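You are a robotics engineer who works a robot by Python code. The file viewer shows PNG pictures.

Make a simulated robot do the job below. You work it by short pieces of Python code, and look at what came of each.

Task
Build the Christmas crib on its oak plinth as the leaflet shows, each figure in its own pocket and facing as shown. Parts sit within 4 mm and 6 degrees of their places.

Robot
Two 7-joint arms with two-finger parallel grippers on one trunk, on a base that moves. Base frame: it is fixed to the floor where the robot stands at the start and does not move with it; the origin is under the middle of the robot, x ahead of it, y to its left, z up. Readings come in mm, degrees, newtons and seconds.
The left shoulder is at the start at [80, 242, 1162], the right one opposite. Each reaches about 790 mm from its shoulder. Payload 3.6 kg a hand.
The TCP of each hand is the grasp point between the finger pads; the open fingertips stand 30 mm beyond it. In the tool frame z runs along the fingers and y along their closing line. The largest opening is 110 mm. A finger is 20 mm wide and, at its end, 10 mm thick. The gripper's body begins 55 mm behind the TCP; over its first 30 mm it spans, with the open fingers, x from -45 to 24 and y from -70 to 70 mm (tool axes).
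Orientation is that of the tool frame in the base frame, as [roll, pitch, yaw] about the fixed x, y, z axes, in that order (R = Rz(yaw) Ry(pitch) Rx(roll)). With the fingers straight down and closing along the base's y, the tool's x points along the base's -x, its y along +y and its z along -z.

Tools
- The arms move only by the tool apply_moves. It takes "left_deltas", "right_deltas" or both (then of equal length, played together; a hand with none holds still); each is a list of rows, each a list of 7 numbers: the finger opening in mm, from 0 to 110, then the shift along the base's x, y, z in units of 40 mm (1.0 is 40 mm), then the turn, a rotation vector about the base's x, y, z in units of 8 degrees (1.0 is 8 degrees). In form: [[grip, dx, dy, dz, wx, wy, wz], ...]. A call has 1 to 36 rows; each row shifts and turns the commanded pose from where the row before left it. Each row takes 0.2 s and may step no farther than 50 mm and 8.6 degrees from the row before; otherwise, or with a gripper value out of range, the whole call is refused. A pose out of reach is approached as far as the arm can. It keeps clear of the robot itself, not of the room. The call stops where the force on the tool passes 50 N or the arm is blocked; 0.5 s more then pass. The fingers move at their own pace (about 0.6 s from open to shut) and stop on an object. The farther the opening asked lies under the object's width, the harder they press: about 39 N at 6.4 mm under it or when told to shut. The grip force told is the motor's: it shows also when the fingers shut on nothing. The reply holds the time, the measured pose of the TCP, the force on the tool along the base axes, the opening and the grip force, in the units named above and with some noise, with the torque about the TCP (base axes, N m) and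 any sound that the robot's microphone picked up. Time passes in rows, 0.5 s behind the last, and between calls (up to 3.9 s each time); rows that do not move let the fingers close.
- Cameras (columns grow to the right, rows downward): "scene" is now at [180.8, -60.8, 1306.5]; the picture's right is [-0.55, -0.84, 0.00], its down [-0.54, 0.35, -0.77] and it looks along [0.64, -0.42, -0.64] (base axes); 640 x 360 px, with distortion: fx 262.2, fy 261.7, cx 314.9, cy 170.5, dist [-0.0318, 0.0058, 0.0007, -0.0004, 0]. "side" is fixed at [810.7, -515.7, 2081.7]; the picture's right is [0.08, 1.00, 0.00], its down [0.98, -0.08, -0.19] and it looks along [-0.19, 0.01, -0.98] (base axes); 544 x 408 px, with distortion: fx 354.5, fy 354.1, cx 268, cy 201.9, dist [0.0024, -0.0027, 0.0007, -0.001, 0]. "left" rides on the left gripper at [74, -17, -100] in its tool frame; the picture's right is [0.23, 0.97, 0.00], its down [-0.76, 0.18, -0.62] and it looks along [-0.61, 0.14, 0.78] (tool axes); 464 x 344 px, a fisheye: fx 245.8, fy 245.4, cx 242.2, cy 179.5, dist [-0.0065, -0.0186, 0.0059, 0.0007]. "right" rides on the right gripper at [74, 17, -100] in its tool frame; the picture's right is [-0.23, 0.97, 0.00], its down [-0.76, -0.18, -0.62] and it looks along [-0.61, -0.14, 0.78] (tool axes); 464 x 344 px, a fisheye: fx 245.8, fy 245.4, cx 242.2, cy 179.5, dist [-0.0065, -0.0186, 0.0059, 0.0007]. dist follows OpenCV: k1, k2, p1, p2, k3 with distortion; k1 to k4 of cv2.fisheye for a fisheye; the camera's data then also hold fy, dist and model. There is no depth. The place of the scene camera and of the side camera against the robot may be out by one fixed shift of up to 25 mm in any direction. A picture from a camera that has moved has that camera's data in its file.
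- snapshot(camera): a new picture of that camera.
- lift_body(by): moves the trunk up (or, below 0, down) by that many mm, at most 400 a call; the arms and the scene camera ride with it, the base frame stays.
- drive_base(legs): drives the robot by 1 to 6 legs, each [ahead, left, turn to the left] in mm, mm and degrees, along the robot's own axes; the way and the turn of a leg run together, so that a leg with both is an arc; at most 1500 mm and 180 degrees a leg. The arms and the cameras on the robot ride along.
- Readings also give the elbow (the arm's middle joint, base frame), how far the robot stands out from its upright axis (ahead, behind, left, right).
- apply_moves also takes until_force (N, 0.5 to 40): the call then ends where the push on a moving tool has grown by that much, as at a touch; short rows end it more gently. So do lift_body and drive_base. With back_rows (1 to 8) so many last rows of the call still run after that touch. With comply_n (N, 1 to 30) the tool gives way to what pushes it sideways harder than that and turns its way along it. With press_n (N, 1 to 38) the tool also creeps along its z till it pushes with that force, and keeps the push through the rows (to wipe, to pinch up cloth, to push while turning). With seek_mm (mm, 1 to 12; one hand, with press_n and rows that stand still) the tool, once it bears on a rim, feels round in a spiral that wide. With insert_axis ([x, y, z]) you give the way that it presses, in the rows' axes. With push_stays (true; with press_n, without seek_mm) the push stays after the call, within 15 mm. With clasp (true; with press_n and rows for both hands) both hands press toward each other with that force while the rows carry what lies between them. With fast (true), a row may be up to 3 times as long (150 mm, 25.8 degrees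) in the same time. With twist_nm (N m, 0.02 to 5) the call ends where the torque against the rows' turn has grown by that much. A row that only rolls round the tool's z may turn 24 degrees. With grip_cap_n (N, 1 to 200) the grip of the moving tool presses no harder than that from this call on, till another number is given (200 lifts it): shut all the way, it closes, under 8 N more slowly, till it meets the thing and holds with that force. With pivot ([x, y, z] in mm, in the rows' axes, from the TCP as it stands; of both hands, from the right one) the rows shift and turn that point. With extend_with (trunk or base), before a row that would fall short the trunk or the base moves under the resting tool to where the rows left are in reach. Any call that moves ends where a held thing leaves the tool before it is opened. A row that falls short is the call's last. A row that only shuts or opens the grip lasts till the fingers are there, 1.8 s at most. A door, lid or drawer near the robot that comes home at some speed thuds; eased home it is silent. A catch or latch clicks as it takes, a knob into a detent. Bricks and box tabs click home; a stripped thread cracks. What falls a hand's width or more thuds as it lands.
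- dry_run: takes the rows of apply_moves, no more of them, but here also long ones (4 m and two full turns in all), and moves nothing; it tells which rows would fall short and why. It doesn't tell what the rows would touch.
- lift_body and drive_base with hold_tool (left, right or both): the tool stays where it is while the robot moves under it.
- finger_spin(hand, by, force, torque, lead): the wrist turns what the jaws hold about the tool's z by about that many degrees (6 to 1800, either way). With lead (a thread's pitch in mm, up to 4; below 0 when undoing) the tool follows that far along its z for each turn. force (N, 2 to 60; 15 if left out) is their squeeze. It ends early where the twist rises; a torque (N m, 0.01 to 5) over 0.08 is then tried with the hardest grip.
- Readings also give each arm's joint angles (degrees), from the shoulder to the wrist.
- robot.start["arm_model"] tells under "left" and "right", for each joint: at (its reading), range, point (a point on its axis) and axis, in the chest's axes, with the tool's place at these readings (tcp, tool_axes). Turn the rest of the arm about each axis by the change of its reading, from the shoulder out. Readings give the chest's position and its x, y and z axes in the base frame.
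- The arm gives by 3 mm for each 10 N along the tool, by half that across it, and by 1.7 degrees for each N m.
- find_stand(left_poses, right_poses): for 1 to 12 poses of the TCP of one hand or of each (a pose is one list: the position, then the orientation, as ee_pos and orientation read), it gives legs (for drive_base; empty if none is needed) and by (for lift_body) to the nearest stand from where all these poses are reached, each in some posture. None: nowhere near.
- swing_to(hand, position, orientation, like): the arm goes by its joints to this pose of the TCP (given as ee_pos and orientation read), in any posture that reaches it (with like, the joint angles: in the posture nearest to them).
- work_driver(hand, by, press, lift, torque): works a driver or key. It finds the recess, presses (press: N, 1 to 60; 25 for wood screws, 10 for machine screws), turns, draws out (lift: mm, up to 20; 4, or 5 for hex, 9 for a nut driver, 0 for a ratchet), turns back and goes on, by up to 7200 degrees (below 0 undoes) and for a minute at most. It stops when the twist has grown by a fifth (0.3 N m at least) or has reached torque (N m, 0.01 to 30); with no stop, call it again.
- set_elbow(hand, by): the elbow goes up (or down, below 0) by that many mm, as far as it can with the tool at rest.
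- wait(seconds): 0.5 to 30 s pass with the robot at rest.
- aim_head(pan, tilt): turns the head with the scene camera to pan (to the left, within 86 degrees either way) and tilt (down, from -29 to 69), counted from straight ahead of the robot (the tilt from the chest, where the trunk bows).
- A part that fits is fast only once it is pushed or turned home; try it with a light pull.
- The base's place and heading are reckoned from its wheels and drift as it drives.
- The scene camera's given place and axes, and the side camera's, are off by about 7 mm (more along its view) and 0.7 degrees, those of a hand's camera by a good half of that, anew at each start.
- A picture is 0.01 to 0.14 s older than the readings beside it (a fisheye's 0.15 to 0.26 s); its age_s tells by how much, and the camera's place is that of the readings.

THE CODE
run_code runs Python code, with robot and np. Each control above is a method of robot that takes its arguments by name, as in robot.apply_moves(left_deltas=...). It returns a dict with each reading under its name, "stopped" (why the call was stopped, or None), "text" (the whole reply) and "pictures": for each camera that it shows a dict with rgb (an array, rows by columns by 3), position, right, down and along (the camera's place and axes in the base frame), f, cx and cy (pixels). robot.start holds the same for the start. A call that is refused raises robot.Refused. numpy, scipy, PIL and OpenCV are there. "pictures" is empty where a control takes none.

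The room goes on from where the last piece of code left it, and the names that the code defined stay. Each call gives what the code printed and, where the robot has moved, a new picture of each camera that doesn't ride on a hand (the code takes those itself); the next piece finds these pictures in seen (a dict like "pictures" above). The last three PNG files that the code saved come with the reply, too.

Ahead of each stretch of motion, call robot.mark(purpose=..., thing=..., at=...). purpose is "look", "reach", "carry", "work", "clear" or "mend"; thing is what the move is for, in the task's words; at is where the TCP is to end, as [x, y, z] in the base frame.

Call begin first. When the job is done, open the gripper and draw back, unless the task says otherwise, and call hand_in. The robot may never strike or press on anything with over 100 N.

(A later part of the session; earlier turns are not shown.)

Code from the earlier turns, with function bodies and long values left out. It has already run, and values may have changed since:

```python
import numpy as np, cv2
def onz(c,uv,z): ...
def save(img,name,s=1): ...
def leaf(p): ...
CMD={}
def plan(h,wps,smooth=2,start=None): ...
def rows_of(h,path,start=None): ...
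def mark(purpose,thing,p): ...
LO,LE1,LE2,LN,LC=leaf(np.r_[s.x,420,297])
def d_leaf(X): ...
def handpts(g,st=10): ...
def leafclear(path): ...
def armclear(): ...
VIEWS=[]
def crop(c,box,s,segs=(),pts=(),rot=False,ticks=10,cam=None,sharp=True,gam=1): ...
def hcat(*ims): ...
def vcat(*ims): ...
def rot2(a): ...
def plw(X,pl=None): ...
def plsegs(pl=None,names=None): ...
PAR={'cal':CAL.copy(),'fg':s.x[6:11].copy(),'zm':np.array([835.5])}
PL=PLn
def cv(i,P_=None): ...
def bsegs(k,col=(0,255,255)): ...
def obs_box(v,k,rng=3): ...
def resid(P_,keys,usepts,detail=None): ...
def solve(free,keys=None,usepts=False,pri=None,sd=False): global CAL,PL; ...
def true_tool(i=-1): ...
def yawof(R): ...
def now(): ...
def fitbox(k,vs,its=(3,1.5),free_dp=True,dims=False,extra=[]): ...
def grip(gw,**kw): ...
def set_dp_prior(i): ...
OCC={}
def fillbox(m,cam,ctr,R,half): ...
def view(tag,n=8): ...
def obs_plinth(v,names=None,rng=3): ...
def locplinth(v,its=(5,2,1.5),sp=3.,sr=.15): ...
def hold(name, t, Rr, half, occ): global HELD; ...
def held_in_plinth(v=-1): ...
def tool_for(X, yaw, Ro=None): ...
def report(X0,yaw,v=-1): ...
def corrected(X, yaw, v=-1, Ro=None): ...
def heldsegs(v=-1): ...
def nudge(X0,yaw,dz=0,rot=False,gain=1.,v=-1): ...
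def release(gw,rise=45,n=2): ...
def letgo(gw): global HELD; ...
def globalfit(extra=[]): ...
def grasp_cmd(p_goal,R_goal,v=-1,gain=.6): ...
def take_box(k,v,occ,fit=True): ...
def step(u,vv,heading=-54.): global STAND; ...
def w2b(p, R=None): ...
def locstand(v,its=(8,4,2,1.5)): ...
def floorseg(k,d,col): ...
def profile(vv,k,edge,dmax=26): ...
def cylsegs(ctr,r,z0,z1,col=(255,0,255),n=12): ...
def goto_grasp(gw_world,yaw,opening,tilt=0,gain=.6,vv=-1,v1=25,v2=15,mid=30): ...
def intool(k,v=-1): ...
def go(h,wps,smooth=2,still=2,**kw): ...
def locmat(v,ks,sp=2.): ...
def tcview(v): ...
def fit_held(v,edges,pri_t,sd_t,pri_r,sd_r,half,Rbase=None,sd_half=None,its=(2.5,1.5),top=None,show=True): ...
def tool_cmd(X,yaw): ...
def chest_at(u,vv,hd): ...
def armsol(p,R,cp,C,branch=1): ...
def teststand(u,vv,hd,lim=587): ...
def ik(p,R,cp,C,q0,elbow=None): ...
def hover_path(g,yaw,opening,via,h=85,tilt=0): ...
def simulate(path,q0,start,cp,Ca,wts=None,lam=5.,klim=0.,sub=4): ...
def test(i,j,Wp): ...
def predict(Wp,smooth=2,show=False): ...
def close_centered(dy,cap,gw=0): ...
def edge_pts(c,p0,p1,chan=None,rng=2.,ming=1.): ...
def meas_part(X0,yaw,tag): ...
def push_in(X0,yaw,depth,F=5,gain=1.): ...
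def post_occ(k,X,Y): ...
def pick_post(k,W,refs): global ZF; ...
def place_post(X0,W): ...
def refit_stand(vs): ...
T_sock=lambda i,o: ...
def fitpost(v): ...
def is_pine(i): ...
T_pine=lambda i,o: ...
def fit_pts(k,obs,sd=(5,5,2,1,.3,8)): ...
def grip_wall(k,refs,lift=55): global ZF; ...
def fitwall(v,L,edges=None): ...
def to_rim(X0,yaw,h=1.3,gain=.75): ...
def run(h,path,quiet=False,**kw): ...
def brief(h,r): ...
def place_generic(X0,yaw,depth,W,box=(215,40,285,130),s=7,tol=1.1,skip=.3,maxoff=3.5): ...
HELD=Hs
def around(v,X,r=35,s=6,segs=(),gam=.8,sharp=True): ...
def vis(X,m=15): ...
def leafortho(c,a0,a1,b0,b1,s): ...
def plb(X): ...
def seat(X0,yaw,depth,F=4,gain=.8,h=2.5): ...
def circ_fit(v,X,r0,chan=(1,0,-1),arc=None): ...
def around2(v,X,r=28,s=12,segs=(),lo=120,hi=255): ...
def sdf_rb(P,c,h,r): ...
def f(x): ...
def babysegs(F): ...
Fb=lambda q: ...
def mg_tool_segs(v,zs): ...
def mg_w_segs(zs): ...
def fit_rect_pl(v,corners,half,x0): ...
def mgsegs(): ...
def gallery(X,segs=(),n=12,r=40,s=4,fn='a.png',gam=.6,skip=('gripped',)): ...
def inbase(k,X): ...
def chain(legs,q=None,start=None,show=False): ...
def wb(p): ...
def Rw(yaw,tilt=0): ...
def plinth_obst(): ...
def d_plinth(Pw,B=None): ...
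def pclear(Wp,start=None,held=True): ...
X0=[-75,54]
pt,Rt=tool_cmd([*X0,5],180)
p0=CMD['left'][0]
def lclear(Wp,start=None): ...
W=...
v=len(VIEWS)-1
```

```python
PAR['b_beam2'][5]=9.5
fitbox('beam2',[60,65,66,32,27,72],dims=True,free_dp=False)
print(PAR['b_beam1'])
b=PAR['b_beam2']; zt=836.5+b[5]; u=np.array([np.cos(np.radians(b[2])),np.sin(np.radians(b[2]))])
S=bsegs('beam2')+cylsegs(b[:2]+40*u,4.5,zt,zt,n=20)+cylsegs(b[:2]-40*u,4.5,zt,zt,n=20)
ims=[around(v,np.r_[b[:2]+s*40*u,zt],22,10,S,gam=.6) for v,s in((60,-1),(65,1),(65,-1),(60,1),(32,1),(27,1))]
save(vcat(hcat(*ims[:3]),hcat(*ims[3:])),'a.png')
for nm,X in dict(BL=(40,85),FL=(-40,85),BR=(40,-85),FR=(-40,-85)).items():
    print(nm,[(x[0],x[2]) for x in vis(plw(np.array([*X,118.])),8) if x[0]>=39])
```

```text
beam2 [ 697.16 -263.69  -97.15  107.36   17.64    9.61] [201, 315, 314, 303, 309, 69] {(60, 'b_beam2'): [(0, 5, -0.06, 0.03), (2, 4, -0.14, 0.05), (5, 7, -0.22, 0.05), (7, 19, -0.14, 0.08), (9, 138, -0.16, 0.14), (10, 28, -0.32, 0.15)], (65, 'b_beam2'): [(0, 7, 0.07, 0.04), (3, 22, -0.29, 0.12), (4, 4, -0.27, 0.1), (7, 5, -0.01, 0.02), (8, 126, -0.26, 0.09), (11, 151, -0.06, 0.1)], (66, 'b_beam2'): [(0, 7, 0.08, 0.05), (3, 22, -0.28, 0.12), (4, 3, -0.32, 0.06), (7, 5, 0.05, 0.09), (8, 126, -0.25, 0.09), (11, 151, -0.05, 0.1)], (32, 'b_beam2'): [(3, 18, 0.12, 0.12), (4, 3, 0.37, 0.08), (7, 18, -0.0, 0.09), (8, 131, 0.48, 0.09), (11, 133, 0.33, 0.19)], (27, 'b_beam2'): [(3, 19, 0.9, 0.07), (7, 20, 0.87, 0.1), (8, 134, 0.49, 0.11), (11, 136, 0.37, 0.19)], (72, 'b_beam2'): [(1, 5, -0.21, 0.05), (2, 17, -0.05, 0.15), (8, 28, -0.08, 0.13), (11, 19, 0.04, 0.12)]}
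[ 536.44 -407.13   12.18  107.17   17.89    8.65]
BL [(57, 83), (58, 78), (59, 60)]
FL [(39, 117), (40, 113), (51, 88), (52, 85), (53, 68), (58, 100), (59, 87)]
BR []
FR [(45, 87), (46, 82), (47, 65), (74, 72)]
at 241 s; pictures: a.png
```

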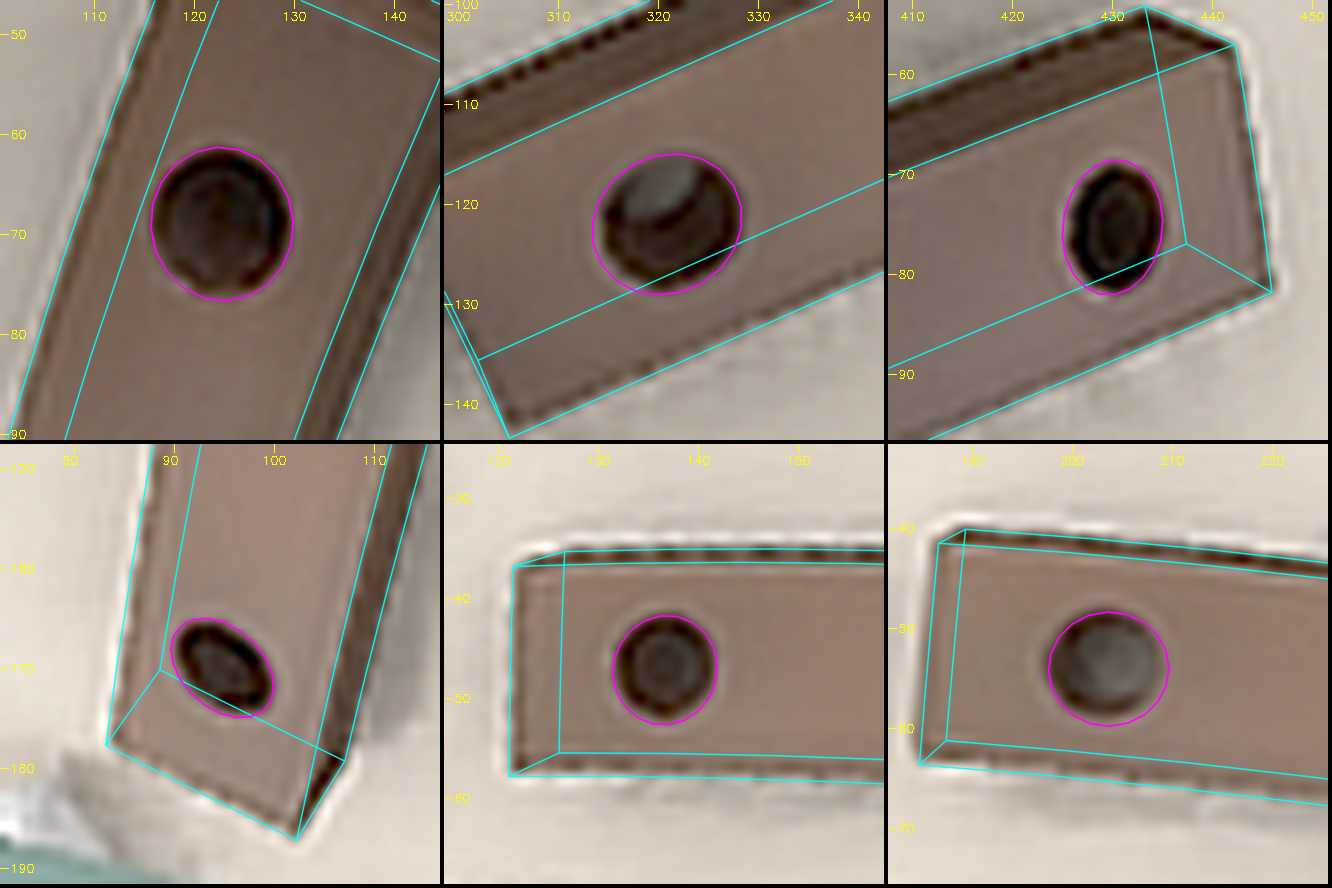

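```python
def pegsegs(X,col=(0,255,255)):
    c_=plw(np.array([*X,0.])); z=PL[2]
    S=cylsegs(c_,4,z+100,z+112,col,16)+cylsegs(c_,1,z+118,z+118,(255,0,0),8)
    Q=[plw(np.array([X[0]+a*8,X[1]+b_*8,100.])) for a,b_ in((-1,-1),(1,-1),(1,1),(-1,1))]
    return S+[(Q[i],Q[(i+1)%4],col) for i in range(4)]
ims=[]
for X,v in (((40,85),58),((40,85),59),((-40,85),52),((-40,85),53),((-40,-85),46),((-40,-85),74)):
    im=around(v,plw(np.array([*X,108.])),48,4.6,pegsegs(X),gam=.8); cv2.putText(im,f'{X} {v}',(100,im.shape[0]-8),0,.6,(255,0,0),2); ims.append(im)
save(vcat(hcat(*ims[:3]),hcat(*ims[3:])),'a.png')
```

```text
at 241 s; pictures: a.png
```

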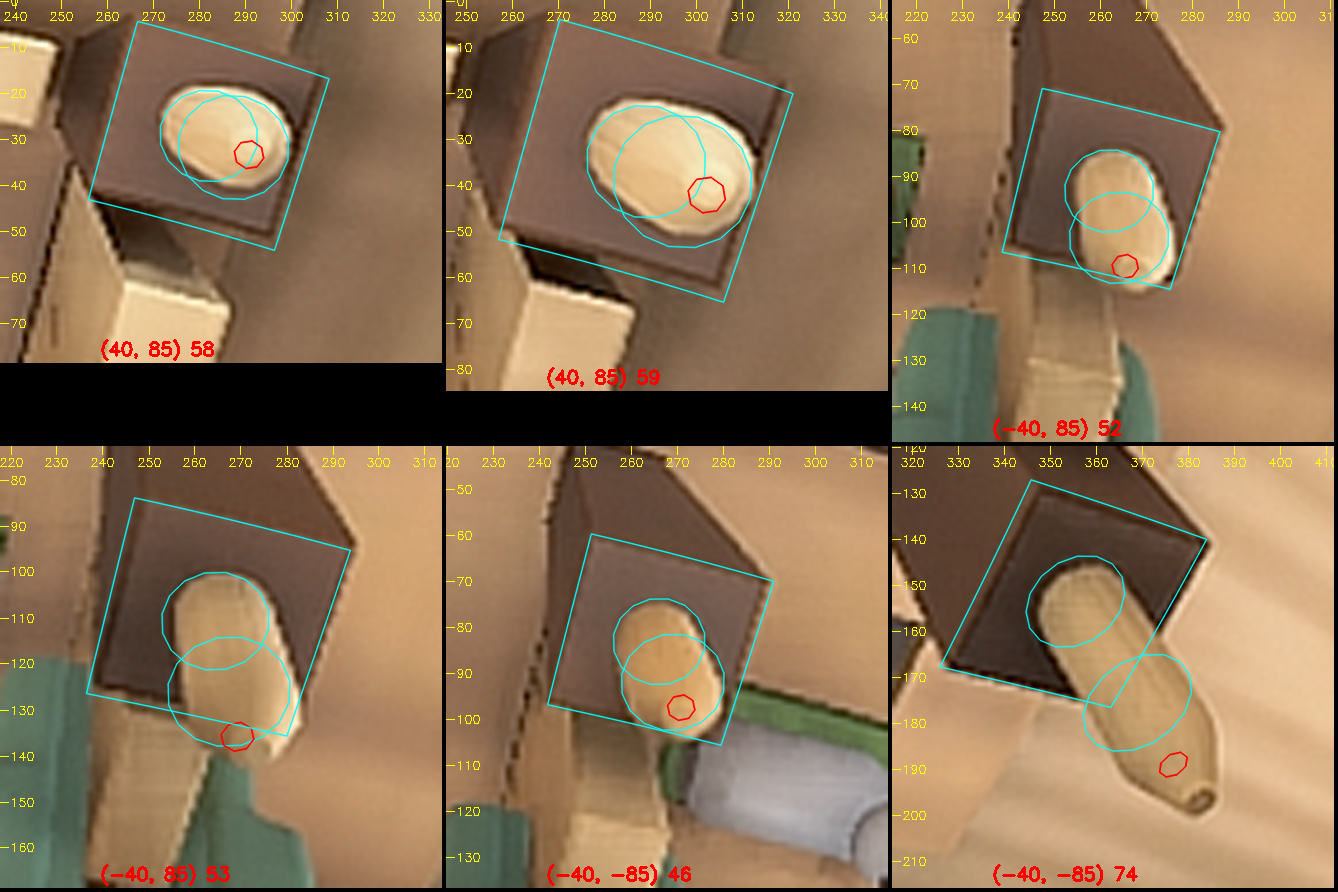

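```python
for z in (118,120,122,124):
    print(z,[np.round((onz(cv(v),np.array([q],float),PL[2]+z)[0]-PL[:3])@rot2(PL[3]),1)[:2].tolist() for v,q in ((74,(382.6,196.6)),(59,(305.5,39)),(58,(293.5,31)))])
EXTRA=[((-75,-54,33),(13,13,34)),((-75,54,25),(13,13,26))]
def plinth_obst():
    B=[((sx*40,sy*85,50),(8,8,50)) for sx in(-1,1) for sy in(-1,1)]+[((sx*40,sy*85,111),(4,4,11)) for sx in(-1,1) for sy in(-1,1)]
    B+=[((0,85,46),(27,4,46)),((0,-85,46),(27,4,46)),((40,0,46),(4,72,46)),((-67,0,13),(14,22,14)),((1,38,20),(13,28,21)),((1,-38,22),(13,25,25))]
    return B+EXTRA
PAR['b_beam2'][3:6]=[107.7,17.8,10]; PAR['b_beam1'][3:6]=[107.7,17.8,10]
p0=CMD['left'][0]; b2=PAR['b_beam2']; b1=PAR['b_beam1']
g2=wb([b2[0],b2[1],836.5+33.5]); g1=wb([b1[0],b1[1],836.5+33.5])
toB2=[dict(p=p0+[-2,0,30],v=20,g=32),dict(p=plb([-82,62,95]),R=Rw(-4,12),v=30),dict(p=plb([-84,150,120]),R=Rw(5,4),v=42),dict(p=[690,-520,968],R=Rw(45),g=32,v=48),dict(p=g2+[0,-45,85],R=Rw(b2[2]+180),v=45),dict(p=g2+[0,0,40],v=30),dict(p=g2,v=16)]
B2pl=[dict(p=g2+[0,0,25],v=20),dict(p=g2+[0,-60,95],v=40),dict(p=[720,-600,1000],R=Rw(20),v=48),dict(p=plb([0,120,172]),R=Rw(-4.3),v=45),dict(p=plb([0,-70,175]),v=45),dict(p=plb([0,-85,160]),v=15)]
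toB1=[dict(p=plb([0,-85,135]),v=15),dict(p=plb([0,-85,175]),v=25),dict(p=plb([-10,120,175]),v=48),dict(p=[610,-560,985],R=Rw(b1[2]),v=48),dict(p=g1+[10,-30,85],v=45),dict(p=g1+[0,0,40],v=30),dict(p=g1,v=16)]
B1pl=[dict(p=g1+[0,0,25],v=20),dict(p=g1+[20,-30,100],v=40),dict(p=[670,-620,1005],R=Rw(-4.3),v=48),dict(p=plb([0,100,175]),v=45),dict(p=plb([0,85,160]),v=15)]
chain([('toB2',toB2),('B2pl',B2pl),('toB1',toB1),('B1pl',B1pl)])
pclear(toB2,start=(p0,CMD['left'][1],32),held=False); lclear(toB2)
```

```text
118 [[-42.2, -89.0], [40.5, 86.0], [40.6, 85.9]]
120 [[-40.8, -86.9], [40.0, 86.0], [40.2, 86.0]]
122 [[-39.4, -84.7], [39.5, 86.1], [39.8, 86.0]]
124 [[-37.9, -82.6], [39.0, 86.2], [39.4, 86.1]]
toB2: rows 21 arm-leaf 104 hand-leaf 47 low elbow [ 438. -353.  972.] miss 0.0 J7 127..152 end [ -32.   28.  101.   82.   99. -148.  127.] [ 438. -353.  972.]
B2pl: rows 23 arm-leaf 172 hand-leaf 140 low elbow [ 437. -350.  975.] miss 0.0 J7 99..152 end [-60. 130.  56.  59. 141. -98.  99.] [ 624. -695. 1226.]
toB1: rows 23 arm-leaf 169 hand-leaf 102 low elbow [ 274. -367.  943.] miss 0.0 J7 98..143 end [ -36.   -3.   88.  135.  126. -162.   98.] [ 274. -367.  943.]
B1pl: rows 16 arm-leaf 243 hand-leaf 113 low elbow [ 275. -362.  949.] miss 0.0 J7 98..122 end [ -55.   95.   68.   91.  130. -114.  109.] [ 647. -520. 1179.]
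  clearance hand [2, 3, 3, 19, 23, 54, 79, 107, 143, 183, 209, 241, 279, 321, 363, 393, 410, 418, 418, 417, 417]
  leaflet [48, 53, 56, 49, 52, 68, 93, 123, 157, 194, 233, 274, 314, 355, 395, 425, 445, 456, 459, 460, 461] worst (48, [45, 29, -230]) end (461, [100, 8, -130])
at 241 s; pictures: none, as the robot has not moved
```

```python
mark('clear','Mary',p0+[0,0,50])
letgo(32)
OCC['mary']=[(np.array([-75,54,25.]),np.eye(3),np.array([13,13,27.]))]
v=view('mary released'); vJ=v
mark('reach','beam',g2)
r=go('left',toB2)
v=view('at beam2'); locmat(v,['sockB','sockC','sockD','beam2','sheep']); fitbox('beam2',[v]); intool('beam2')
save(hcat(crop(cv(v),(60,0,400,230),3,bsegs('beam2')+bsegs('sockB')+bsegs('sockC')+bsegs('sockD'),ticks=20),crop(cv(vJ),(195,80,295,190),6.3,[],gam=.7)),'a.png')
```

```text
t=241.4 stop=None p=[ 664.2 -818.6  888.8] err=[ 0.07  0.98 -0.5 ] rerr=[-0.46  0.09  0.03] F=[0.04, -0.16, -0.36] tq=[-0.02, 0.01, -0.01] w=32.1 gf=0.1
   q [-47.5, 102.8, 33.9, 116.7, 90.2, -82.6, 133.2] elb [651.3, -552.0, 1189.9]
view 82 mary released
t=246.1 stop=None p=[ 698.9 -261.4  869.4] err=[ 2.34  0.68 -0.6 ] rerr=[ 0.09 -0.11 -0.11] F=[-0.27, 0.11, 0.23] tq=[0.02, 0.0, 0.01] w=32.1 gf=0.0
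   q [-40.1, 27.0, 95.6, 82.4, 100.4, -135.5, 124.2] elb [425.4, -324.9, 995.4]
view 83 at beam2
  locmat 83 [0, 76, 123, 276, 0] [-0.68  1.55  0.95 -0.   -0.05  0.09] sd [0.08 0.07 0.12]
beam2 [ 697.22 -263.51  -97.08  107.69   17.81    9.99] [276] {(83, 'b_beam2'): [(1, 7, 0.09, 0.18), (3, 23, 0.14, 0.15), (6, 32, -0.09, 0.11), (9, 133, 0.09, 0.15), (10, 81, -0.08, 0.17)]}
  underside in tool [ 1.71  0.49 33.95] rot [  -0.14    0.27 -179.97] tcp [ 697.81 -261.92  870.47]
at 246 s; pictures: scene, side, a.png
```

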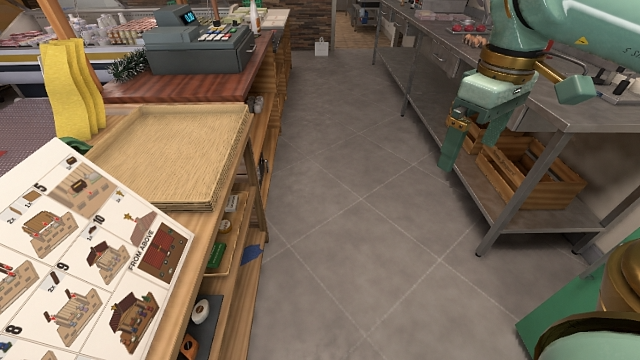

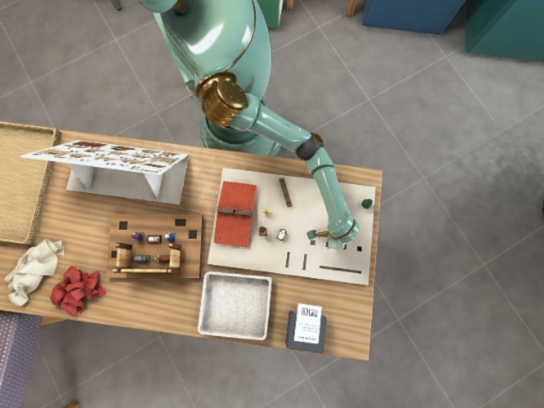

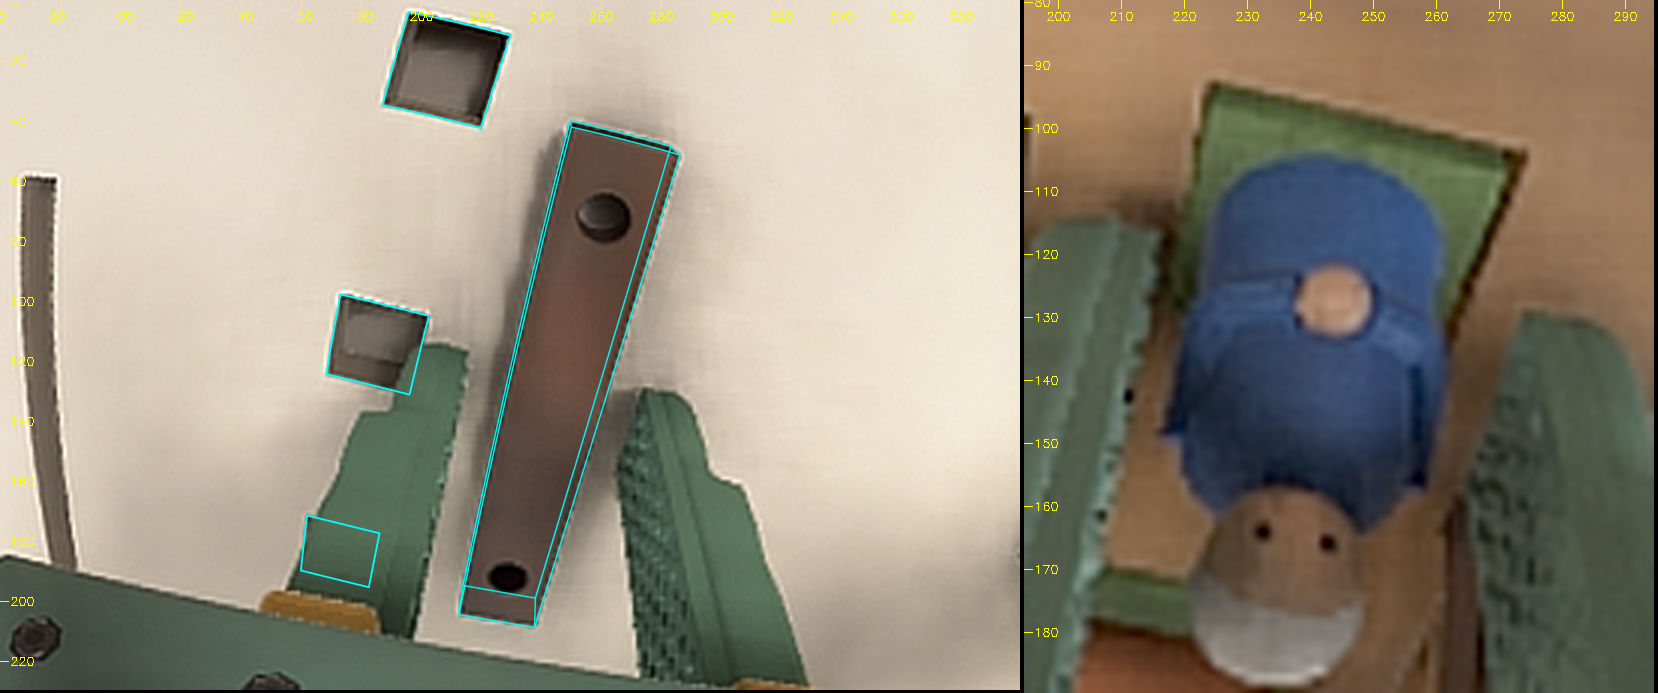

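```python
p,R,g=CMD['left']; p2=p+R[:,1]*.4+[0,0,-1.5]
r=run('left',[(p2,R,g-4),(p2,R,0.),(p2,R,0.),(p2,R,0.)],grip_cap_n=35)
v=view('beam2 gripped'); locmat(v,['sockC','sockD'])
PAR['b_beam2'][2]+=180
take_box('beam2',v,[([0,0,5],[55,10,6])])
def heldholes(v=-1):
    p,R=true_tool(v); S=[]
    for s_ in(-1,1):
        for z in (10,):
            Q=[p+R@(HELD['t']+HELD['R']@np.array([40*s_+4.3*np.cos(a),4.3*np.sin(a),z])) for a in np.linspace(0,2*np.pi,17)]
            S+=[(Q[i],Q[i+1],(0,255,0)) for i in range(16)]
    return S
save(hcat(crop(cv(v),(225,30,305,110),9,heldsegs()+heldholes(),gam=.7),crop(cv(v),(190,135,270,215),9,heldsegs()+heldholes(),gam=.7)),'a.png')
```

```text
t=247.4 stop=None p=[ 697.1 -260.8  867.3] err=[ 0.94  1.23 -1.2 ] rerr=[ 0.19 -0.12 -0.11] F=[-0.16, 0.17, 0.4] tq=[0.0, 0.0, -0.02] w=16.9 gf=35.4
   q [-39.9, 26.7, 95.5, 82.5, 100.0, -135.3, 123.9] elb [420.9, -329.8, 991.7]
view 84 beam2 gripped
  locmat 84 [98, 124] [-0.72  0.98  0.99 -0.01  0.01 -0.  ] sd [0.1  0.09 0.18]
beam2 [ 696.88 -263.4    82.8   107.68   17.81    9.98] [174] {(84, 'b_beam2'): [(2, 32, 0.13, 0.1), (7, 8, -0.34, 0.15), (8, 17, 0.01, 0.15), (11, 117, -0.03, 0.15)]}
held beam2 [ 1.72 -0.17 32.05] [0.16 0.1  0.04]
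at 247 s; pictures: scene, side, a.png
```

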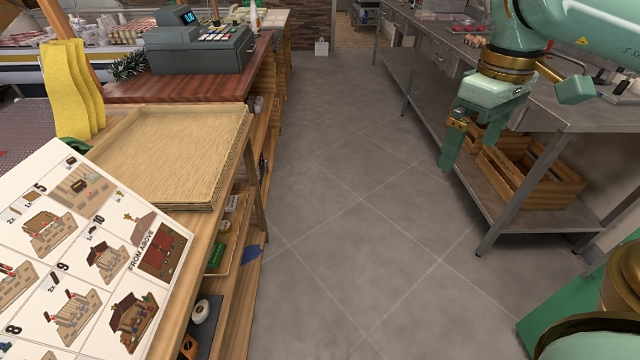

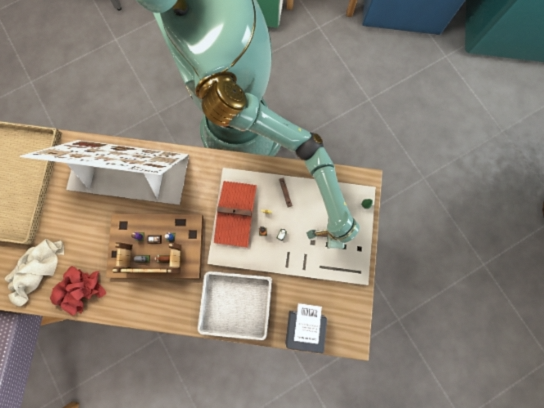

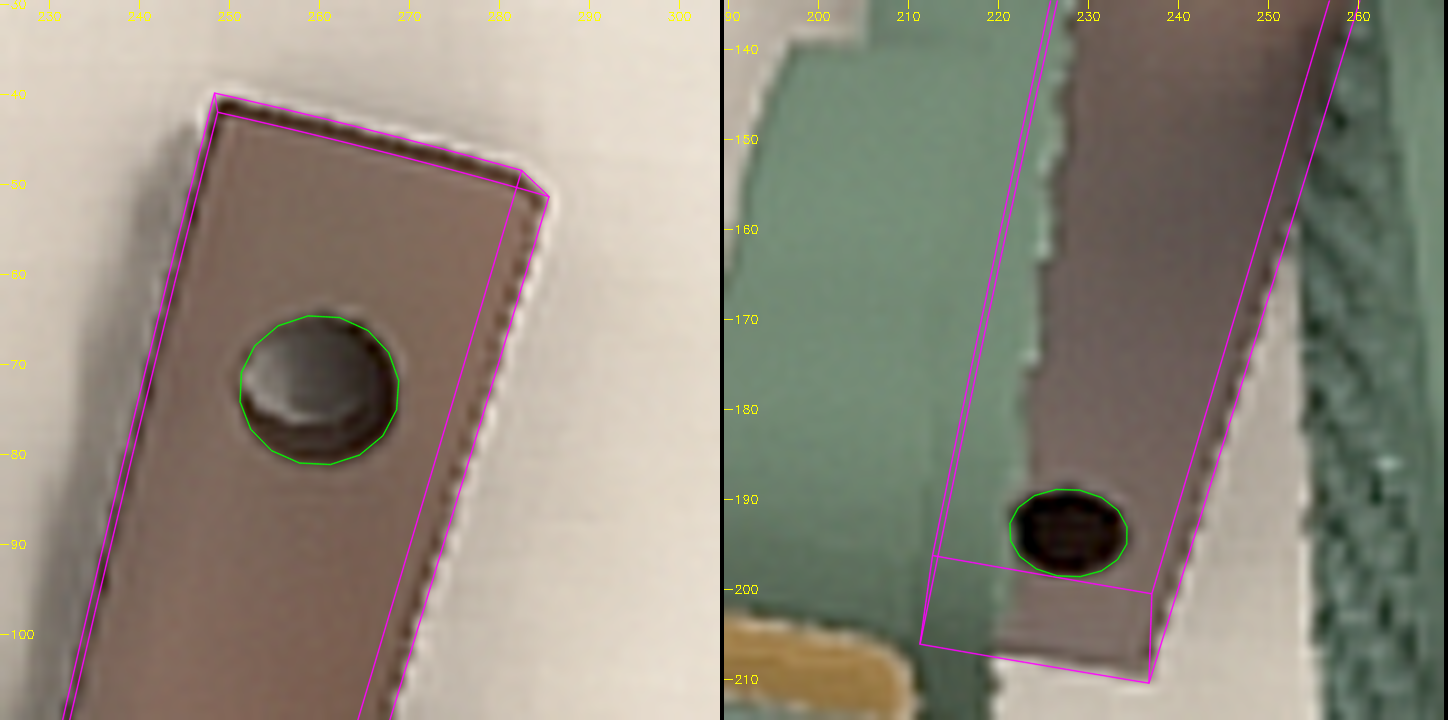

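```python
X0=[0,-85]; pt,Rt=tool_cmd([*X0,127],0); p0=CMD['left'][0]
W=[dict(p=p0+[0,0,25],v=20),dict(p=p0+[0,-60,95],v=40),dict(p=[720,-600,1005],R=Rw(22),v=48),dict(p=plb([0,130,178]),R=Rt,v=45),dict(p=plb([0,-65,180]),v=45),dict(p=pt+[0,0,12],v=20),dict(p=pt,v=10)]
o=predict(W); pclear(W)
mark('carry','beam',pt-[0,0,27])
r=go('left',W)
v=view('beam2 over pegs'); locplinth(v); X,e=report(X0,0)
save(hcat(crop(cv(v),(60,0,420,230),3,plsegs()+heldsegs(),gam=.7,ticks=20),crop(cv(v),(225,20,305,100),8,heldholes()+pegsegs((-40,-85)),gam=.7)),'a.png')
```

```text
predict: arm-leaflet 168 hand-leaflet 141 lowest elbow 997 miss 0.0 end q [ -64.  129.   64.   59.  137. -101.  101.] [ 627. -694. 1214.]
  clearance hand [417, 415, 402, 383, 356, 323, 291, 261, 236, 214, 193, 163, 135, 110, 73, 43, 37, 40, 63, 46, 35, 29, 26, 25]
  clearance part [463, 460, 445, 420, 391, 358, 324, 291, 260, 230, 201, 172, 142, 109, 74, 40, 23, 33, 54, 42, 21, 13, 7, 4]
t=252.7 stop=None p=[ 735.6 -963.3 1002.4] err=[-1.22  0.38 -1.97] rerr=[-0.34  0.13  0.06] F=[-0.29, -0.31, 0.12] tq=[-0.01, 0.03, 0.01] w=16.9 gf=35.0
   q [-61.7, 129.3, 58.5, 59.0, 139.1, -98.3, 98.7] elb [627.4, -696.1, 1223.7]
view 85 beam2 over pegs
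  loc n=212 rms=0.11px dp-prior [ 0.3   0.16 -0.12  0.02  0.02 -0.07] sd [0.43 0.39 0.4  0.12 0.14 0.03]
  part off by [ -0.98   0.37 124.71] rot [-0.29  0.12  0.  ]
at 253 s; pictures: scene, side, a.png
```

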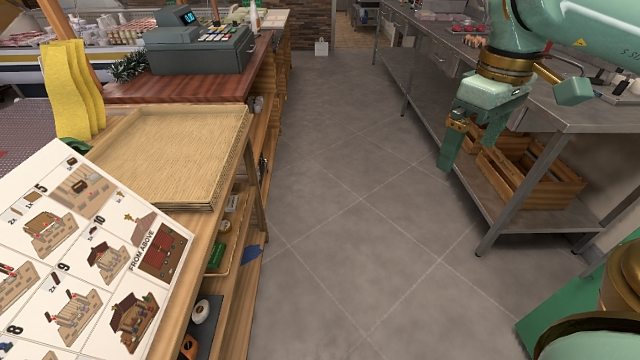

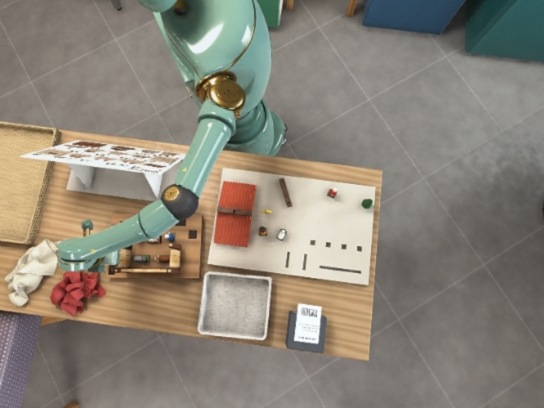

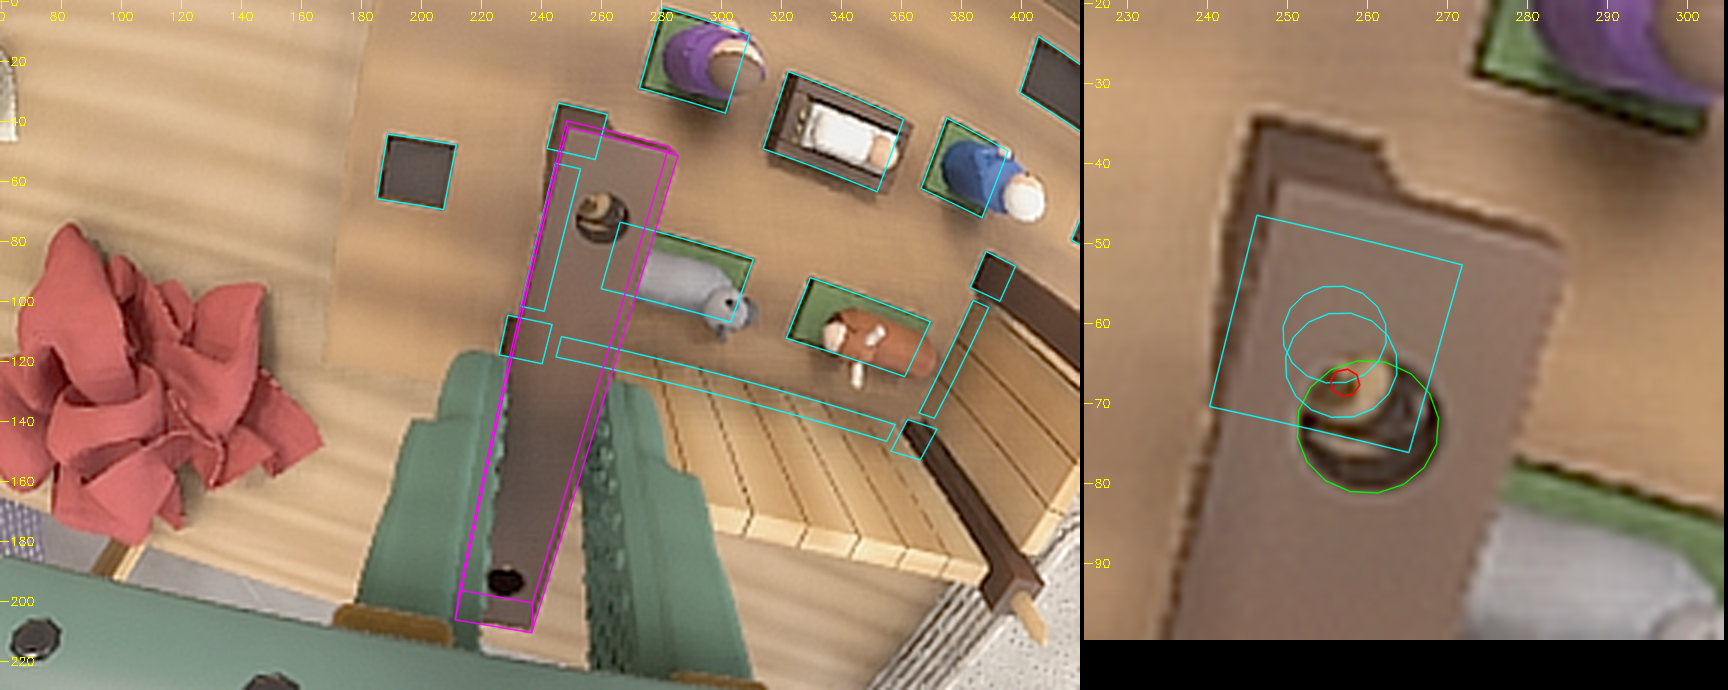

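```python
w=nudge(X0,0,-1.,gain=.7); p1=w['p']
r=go('left',[dict(p=p1,v=1.5),dict(p=p1+[0,0,-10],v=2.5),dict(p=p1+[0,0,-(X[2]-100)-4],v=4)],smooth=0,until_force=6)
X,e=meas_part(X0,0,'beam2 down'); v=len(VIEWS)-1
save(hcat(crop(cv(v),(160,0,340,230),3,plsegs(),gam=.7,ticks=20),crop(cv(v),(225,20,305,100),8,heldholes()+pegsegs((-40,-85)),gam=.7)),'a.png')
```

```text
t=255.5 stop=stopped in row 10 (left hand): the force on the tool changed by as much as was asked; the commanded pose now lies on the row's line, as far along as t p=[ 737.9 -963.5  978.8] err=[0.41 0.49 4.14] rerr=[-0.34  0.03  0.06] F=[0.4, -0.4, 2.1] tq=[-0.03, -0.01, 0.0] w=16.9 gf=35.2
   q [-64.5, 129.9, 57.8, 58.1, 137.8, -94.3, 96.6] elb [623.4, -699.9, 1210.1]
view 86 beam2 down
  loc n=219 rms=0.13px dp-prior [-0.29 -1.07 -0.69  0.04  0.06  0.  ] sd [0.4  0.34 0.41 0.11 0.15 0.03]
  part off by [  0.58  -1.69 100.27] rot [-0.26  0.05  0.09]
at 255 s; pictures: scene, side, a.png
```

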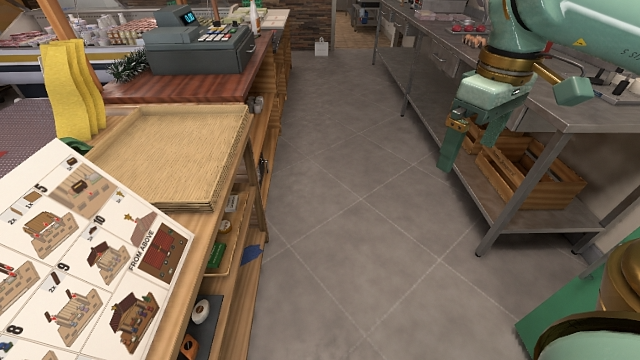

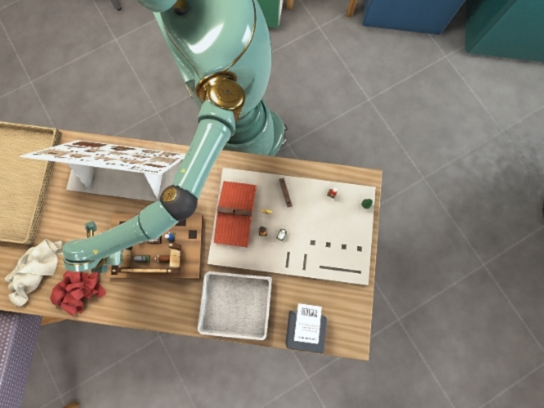

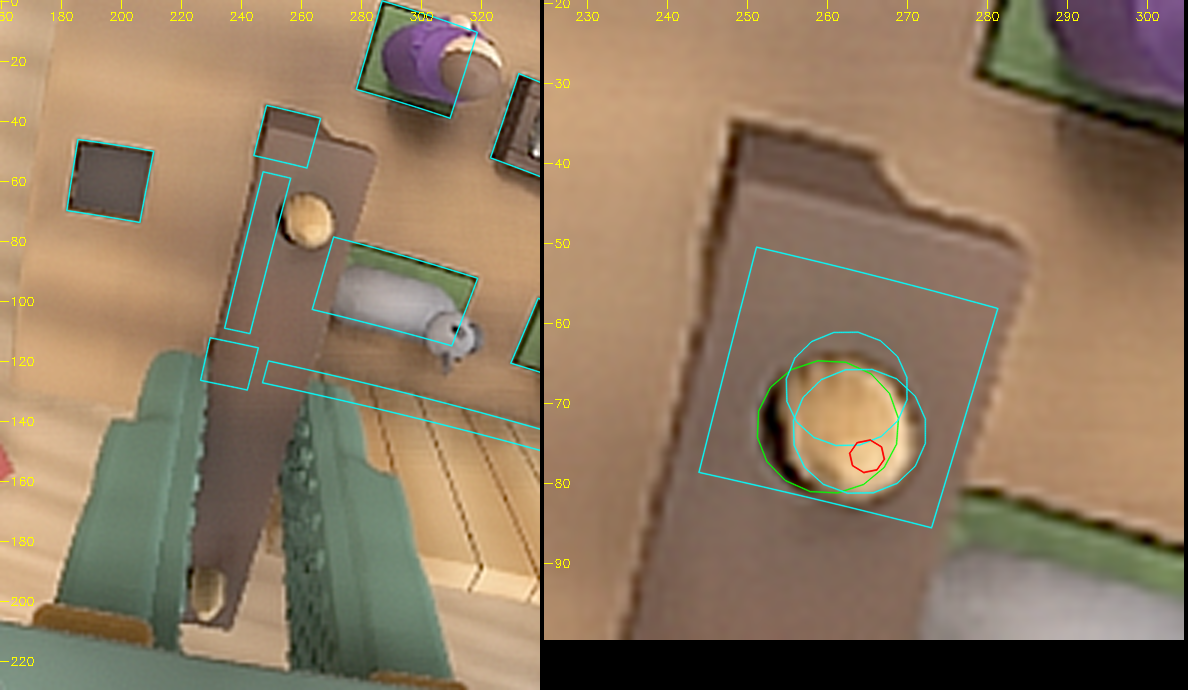

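```python
p0=CMD['left'][0]
toB1=[dict(p=p0+[0,0,20],v=18,g=30),dict(p=plb([0,-70,172]),v=28),dict(p=plb([-10,120,172]),v=48),dict(p=[620,-570,985],R=Rw(b1[2]),g=32,v=48),dict(p=g1+[15,-35,85],v=45),dict(p=g1+[0,0,40],v=30),dict(p=g1,v=16)]
o=predict(toB1,show=True); pclear(toB1,start=(p0,CMD['left'][1],30),held=False); lclear(toB1)
print(robot.dry_run(left_deltas=rows_of('left',plan('left',toB1)))['text'])
```

```text
[-64. 130.  58.  58. 138. -95.  97.] [ 624. -701. 1214.] 0.0 164
[-62. 129.  58.  59. 139. -97.  98.] [ 625. -696. 1221.] 0.0 170
[-58. 125.  57.  65. 138. -99. 100.] [ 632. -673. 1228.] 0.0 184
[ -53.  118.   55.   74.  136. -101.  104.] [ 642. -631. 1229.] 0.0 206
[ -48.  109.   54.   83.  133. -104.  106.] [ 648. -582. 1218.] 0.0 225
[ -43.   99.   54.   91.  132. -110.  109.] [ 647. -536. 1198.] 0.0 240
[ -38.   90.   55.   98.  131. -119.  114.] [ 640. -494. 1169.] 0.0 246
[ -37.   80.   59.  106.  133. -130.  123.] [ 626. -458. 1135.] 0.0 243
[ -41.   71.   66.  115.  137. -137.  132.] [ 604. -424. 1108.] 0.0 235
[ -46.   62.   72.  123.  140. -142.  138.] [ 576. -390. 1091.] 0.0 233
[ -50.   54.   78.  130.  142. -144.  140.] [ 541. -357. 1079.] 0.0 239
[ -53.   44.   82.  136.  143. -146.  140.] [ 499. -329. 1068.] 0.0 255
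[ -54.   35.   85.  139.  144. -149.  136.] [ 450. -309. 1055.] 0.0 270
[ -53.   25.   87.  141.  145. -153.  130.] [ 399. -299. 1040.] 0.0 270
[ -52.   15.   90.  142.  145. -157.  123.] [ 350. -301. 1025.] 0.0 270
[ -49.    8.   91.  141.  144. -161.  117.] [ 315. -312. 1005.] 0.0 270
[ -45.    3.   90.  139.  138. -161.  110.] [ 293. -328.  987.] 0.0 270
[ -41.    0.   90.  137.  134. -162.  105.] [ 281. -343.  969.] 0.0 270
[ -38.   -1.   89.  136.  129. -162.  101.] [ 277. -357.  955.] 0.0 270
[ -36.   -2.   88.  135.  126. -162.   98.] [ 274. -368.  945.] 0.0 270
[ -35.   -3.   88.  135.  124. -162.   97.] [ 274. -372.  942.] 0.0 270
  predict: arm-leaflet 164 hand-leaflet 103 lowest elbow 942 miss 0.0 end q [ -35.   -3.   88.  135.  124. -162.   97.] [ 274. -372.  942.]
  clearance hand [19, 25, 29, 44, 45, 27, 22, 40, 77, 113, 141, 176, 212, 250, 286, 312, 327, 334, 335, 335, 335]
  leaflet [164, 163, 159, 152, 143, 135, 128, 113, 103, 108, 126, 154, 186, 218, 249, 272, 287, 294, 295, 295, 295] worst (103, [100, -40, -82]) end (295, [35, -70, -125])
every row is in reach
at 255 s; pictures: scene, side
```

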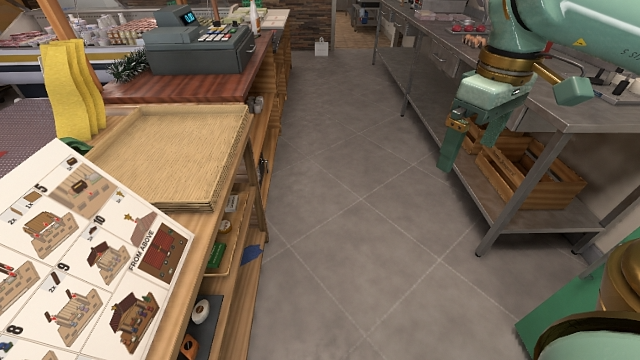

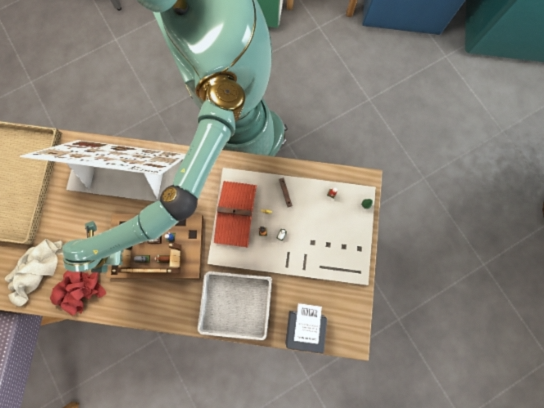

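```python
Xr=np.array([602.6,-590.6,880])
cand=[]
for v in range(len(VIEWS)):
    c=cv(v); rgb=c['rgb'].astype(int); m=(rgb[...,0]>rgb[...,1]*1.45)&(rgb[...,0]>120)&(rgb[...,1]>rgb[...,2]*1.05)&(rgb[...,1]<rgb[...,2]*1.45)
    d=Xr-c['position']
    if m.sum()>1500 and np.linalg.norm(d)<450 and d@c['along']>0: cand.append((v,VIEWS[v]['tag'],int(m.sum()),int(np.linalg.norm(d))))
print(cand)
def sheet(vs,s=1.4,box=(0,0,464,230),segs=(),n=2):
    ims=[]
    for v in vs:
        im=crop(cv(v),box,s,segs,ticks=40,gam=.8); cv2.putText(im,str(v),(im.shape[1]//2,im.shape[0]-8),0,.7,(255,0,0),2); ims.append(im)
    return vcat(*[hcat(*ims[i:i+n]) for i in range(0,len(ims),n)])
save(sheet([0,1,2,3,9,10,44,78]),'a.png')
```

```text
[(0, 'plinth survey', 7571, 396), (1, 'way to ox 1', 7607, 276), (2, 'way to ox 2', 3363, 386), (3, 'over ox', 4042, 352), (4, 'at ox', 2767, 323), (5, 'ox gripped', 2518, 324), (10, 'over donkey', 2280, 371), (16, 'over post D', 3306, 349), (19, 'post D lifted', 2621, 330), (20, 'post over BR', 7186, 437), (21, 'post at rim BR', 7312, 436), (22, 'post at rim BR 2', 7271, 436), (23, 'post at rim BR 3', 7259, 436), (24, 'post down BR', 7425, 429), (25, 'BR placed', 6065, 432), (26, 'after step', 4461, 426), (29, 'post over FR', 5006, 421), (30, 'at rim', 4827, 418), (31, 'down', 4390, 412), (34, 'post over hole', 4030, 303), (35, 'at rim', 4102, 299), (36, 'down', 3082, 289), (39, 'post over hole', 6153, 278), (40, 'at rim', 6328, 273), (41, 'down', 5723, 263), (42, 'at wall2', 2879, 244), (43, 'wall2 gripped', 2993, 243), (44, 'wall2 lifted', 3546, 277), (45, 'wall over sR', 6400, 425), (46, 'at rim', 6304, 422), (47, 'down', 6294, 416), (50, 'wall1 lifted', 1977, 320), (51, 'over place', 4596, 280), (52, 'at rim', 4405, 279), (53, 'down', 3378, 267), (67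, 'baby lifted', 2045, 308), (78, 'at mary', 7930, 230), (79, 'mary gripped', 9224, 230), (80, 'mary over pocket', 2045, 253), (81, 'down', 1789, 251), (82, 'mary released', 1739, 251), (85, 'beam2 over pegs', 6010, 445), (86, 'beam2 down', 6123, 436)]
at 255 s; pictures: a.png
```

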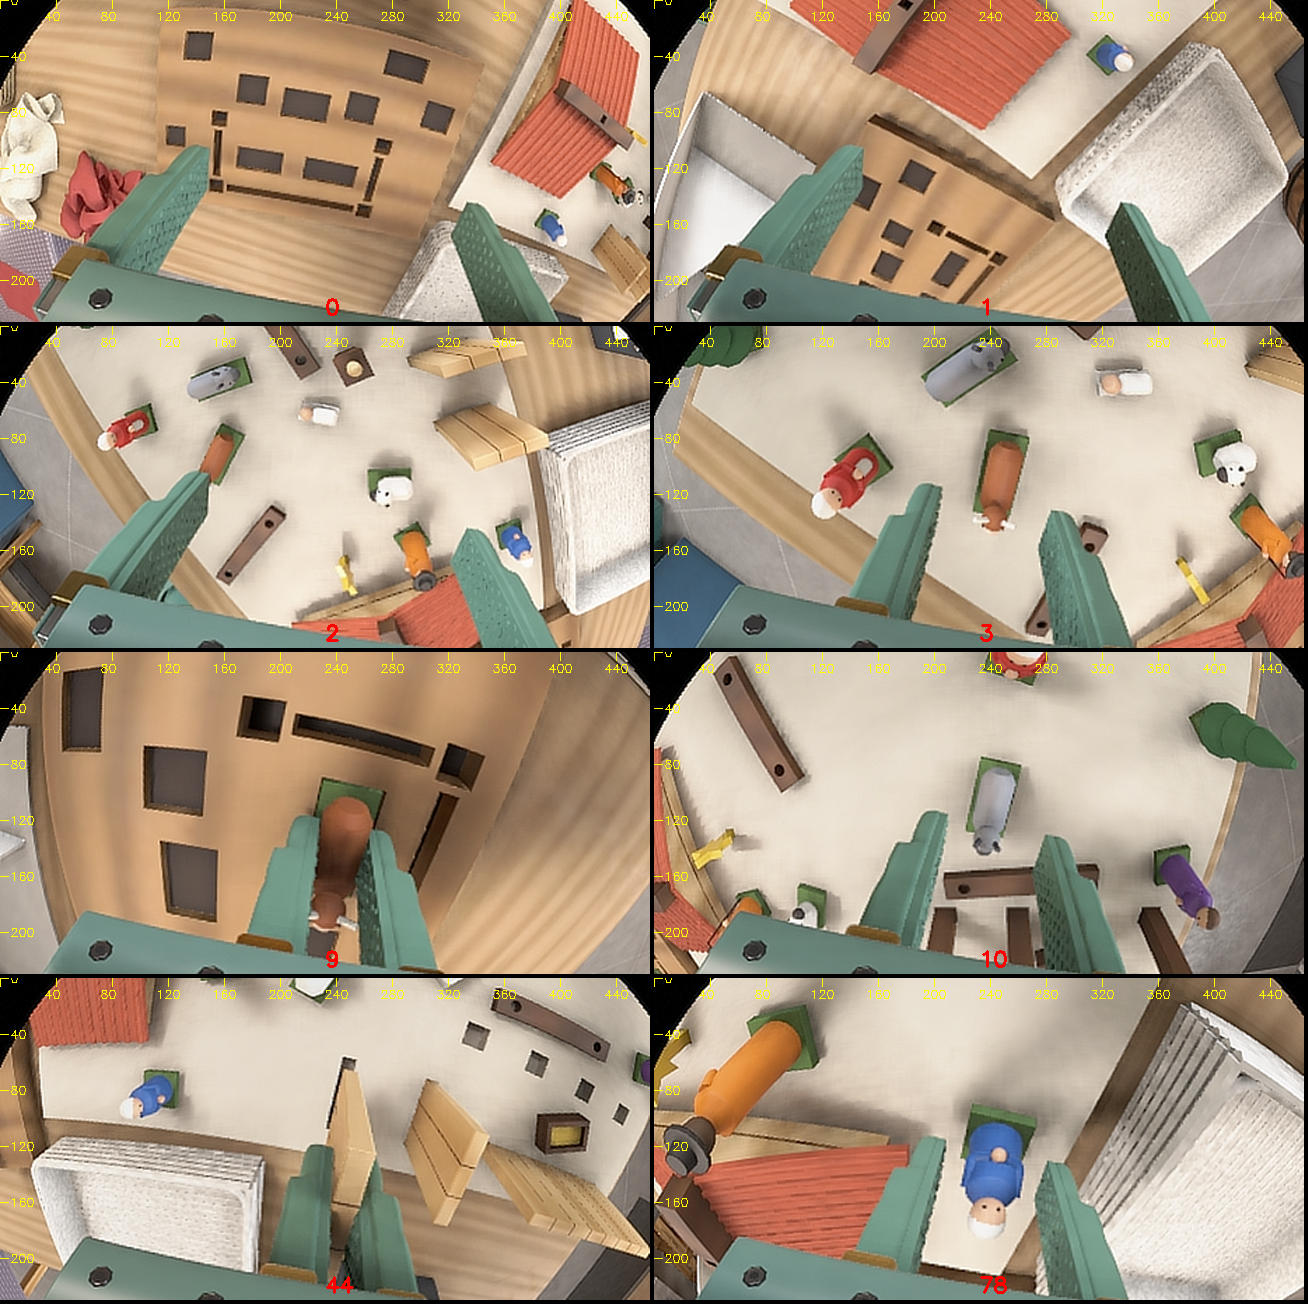

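```python
mark('clear','beam',p0+[0,0,35])
letgo(28)
OCC['bR']=[(np.array([0,-85,105.]),np.eye(3),np.array([55,10,6.]))]; EXTRA.append(((0,-85,105),(54,9,5)))
v=view('beam2 released'); vJ=v
mark('reach','beam',g1)
r=go('left',toB1)
v=view('at beam1'); locmat(v,['king','sheep','shepherd','sockC','sockD']); fitbox('beam1',[v],its=(5,3,1.5)); intool('beam1')
save(hcat(crop(cv(v),(0,0,464,230),2.6,bsegs('beam1')+bsegs('king')+bsegs('sheep')+bsegs('shepherd')+bsegs('sockD'),ticks=20),crop(cv(vJ),(180,20,320,220),3,[],gam=.7)),'a.png')
```

```text
t=256.0 stop=None p=[ 739.1 -963.6  977.7] err=[ 1.61  0.39 -1.1 ] rerr=[-0.05 -0.09  0.06] F=[-0.27, 0.23, 0.34] tq=[-0.02, 0.01, -0.04] w=27.9 gf=0.0
   q [-64.4, 129.8, 57.7, 58.1, 137.8, -94.3, 96.5] elb [623.8, -700.0, 1210.1]
view 87 beam2 released
t=260.7 stop=None p=[ 534.6 -407.2  869.7] err=[-1.64 -1.24 -0.3 ] rerr=[-0.29 -0.06  0.16] F=[-0.02, 0.0, -0.42] tq=[0.02, -0.01, 0.03] w=30.7 gf=0.0
   q [-43.8, -2.5, 82.6, 135.3, 111.9, -141.0, 85.7] elb [263.1, -341.8, 975.6]
view 88 at beam1
  locmat 88 [43, 0, 0, 0, 0] [ 0.18  0.01 -1.11 -0.02 -0.   -0.02] sd [0.81 0.96 0.73]
beam1 [ 535.44 -408.83   12.07  107.65   17.78    9.93] [294] {(88, 'b_beam1'): [(2, 32, 0.29, 0.08), (4, 7, -0.13, 0.14), (7, 23, -0.95, 0.17), (8, 86, -0.08, 0.16), (11, 146, 0.16, 0.16)]}
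  underside in tool [ 0.25  0.1  31.74] rot [ 0.33 -0.02 -0.21] tcp [ 535.67 -408.7   868.26]
at 261 s; pictures: scene, side, a.png
```

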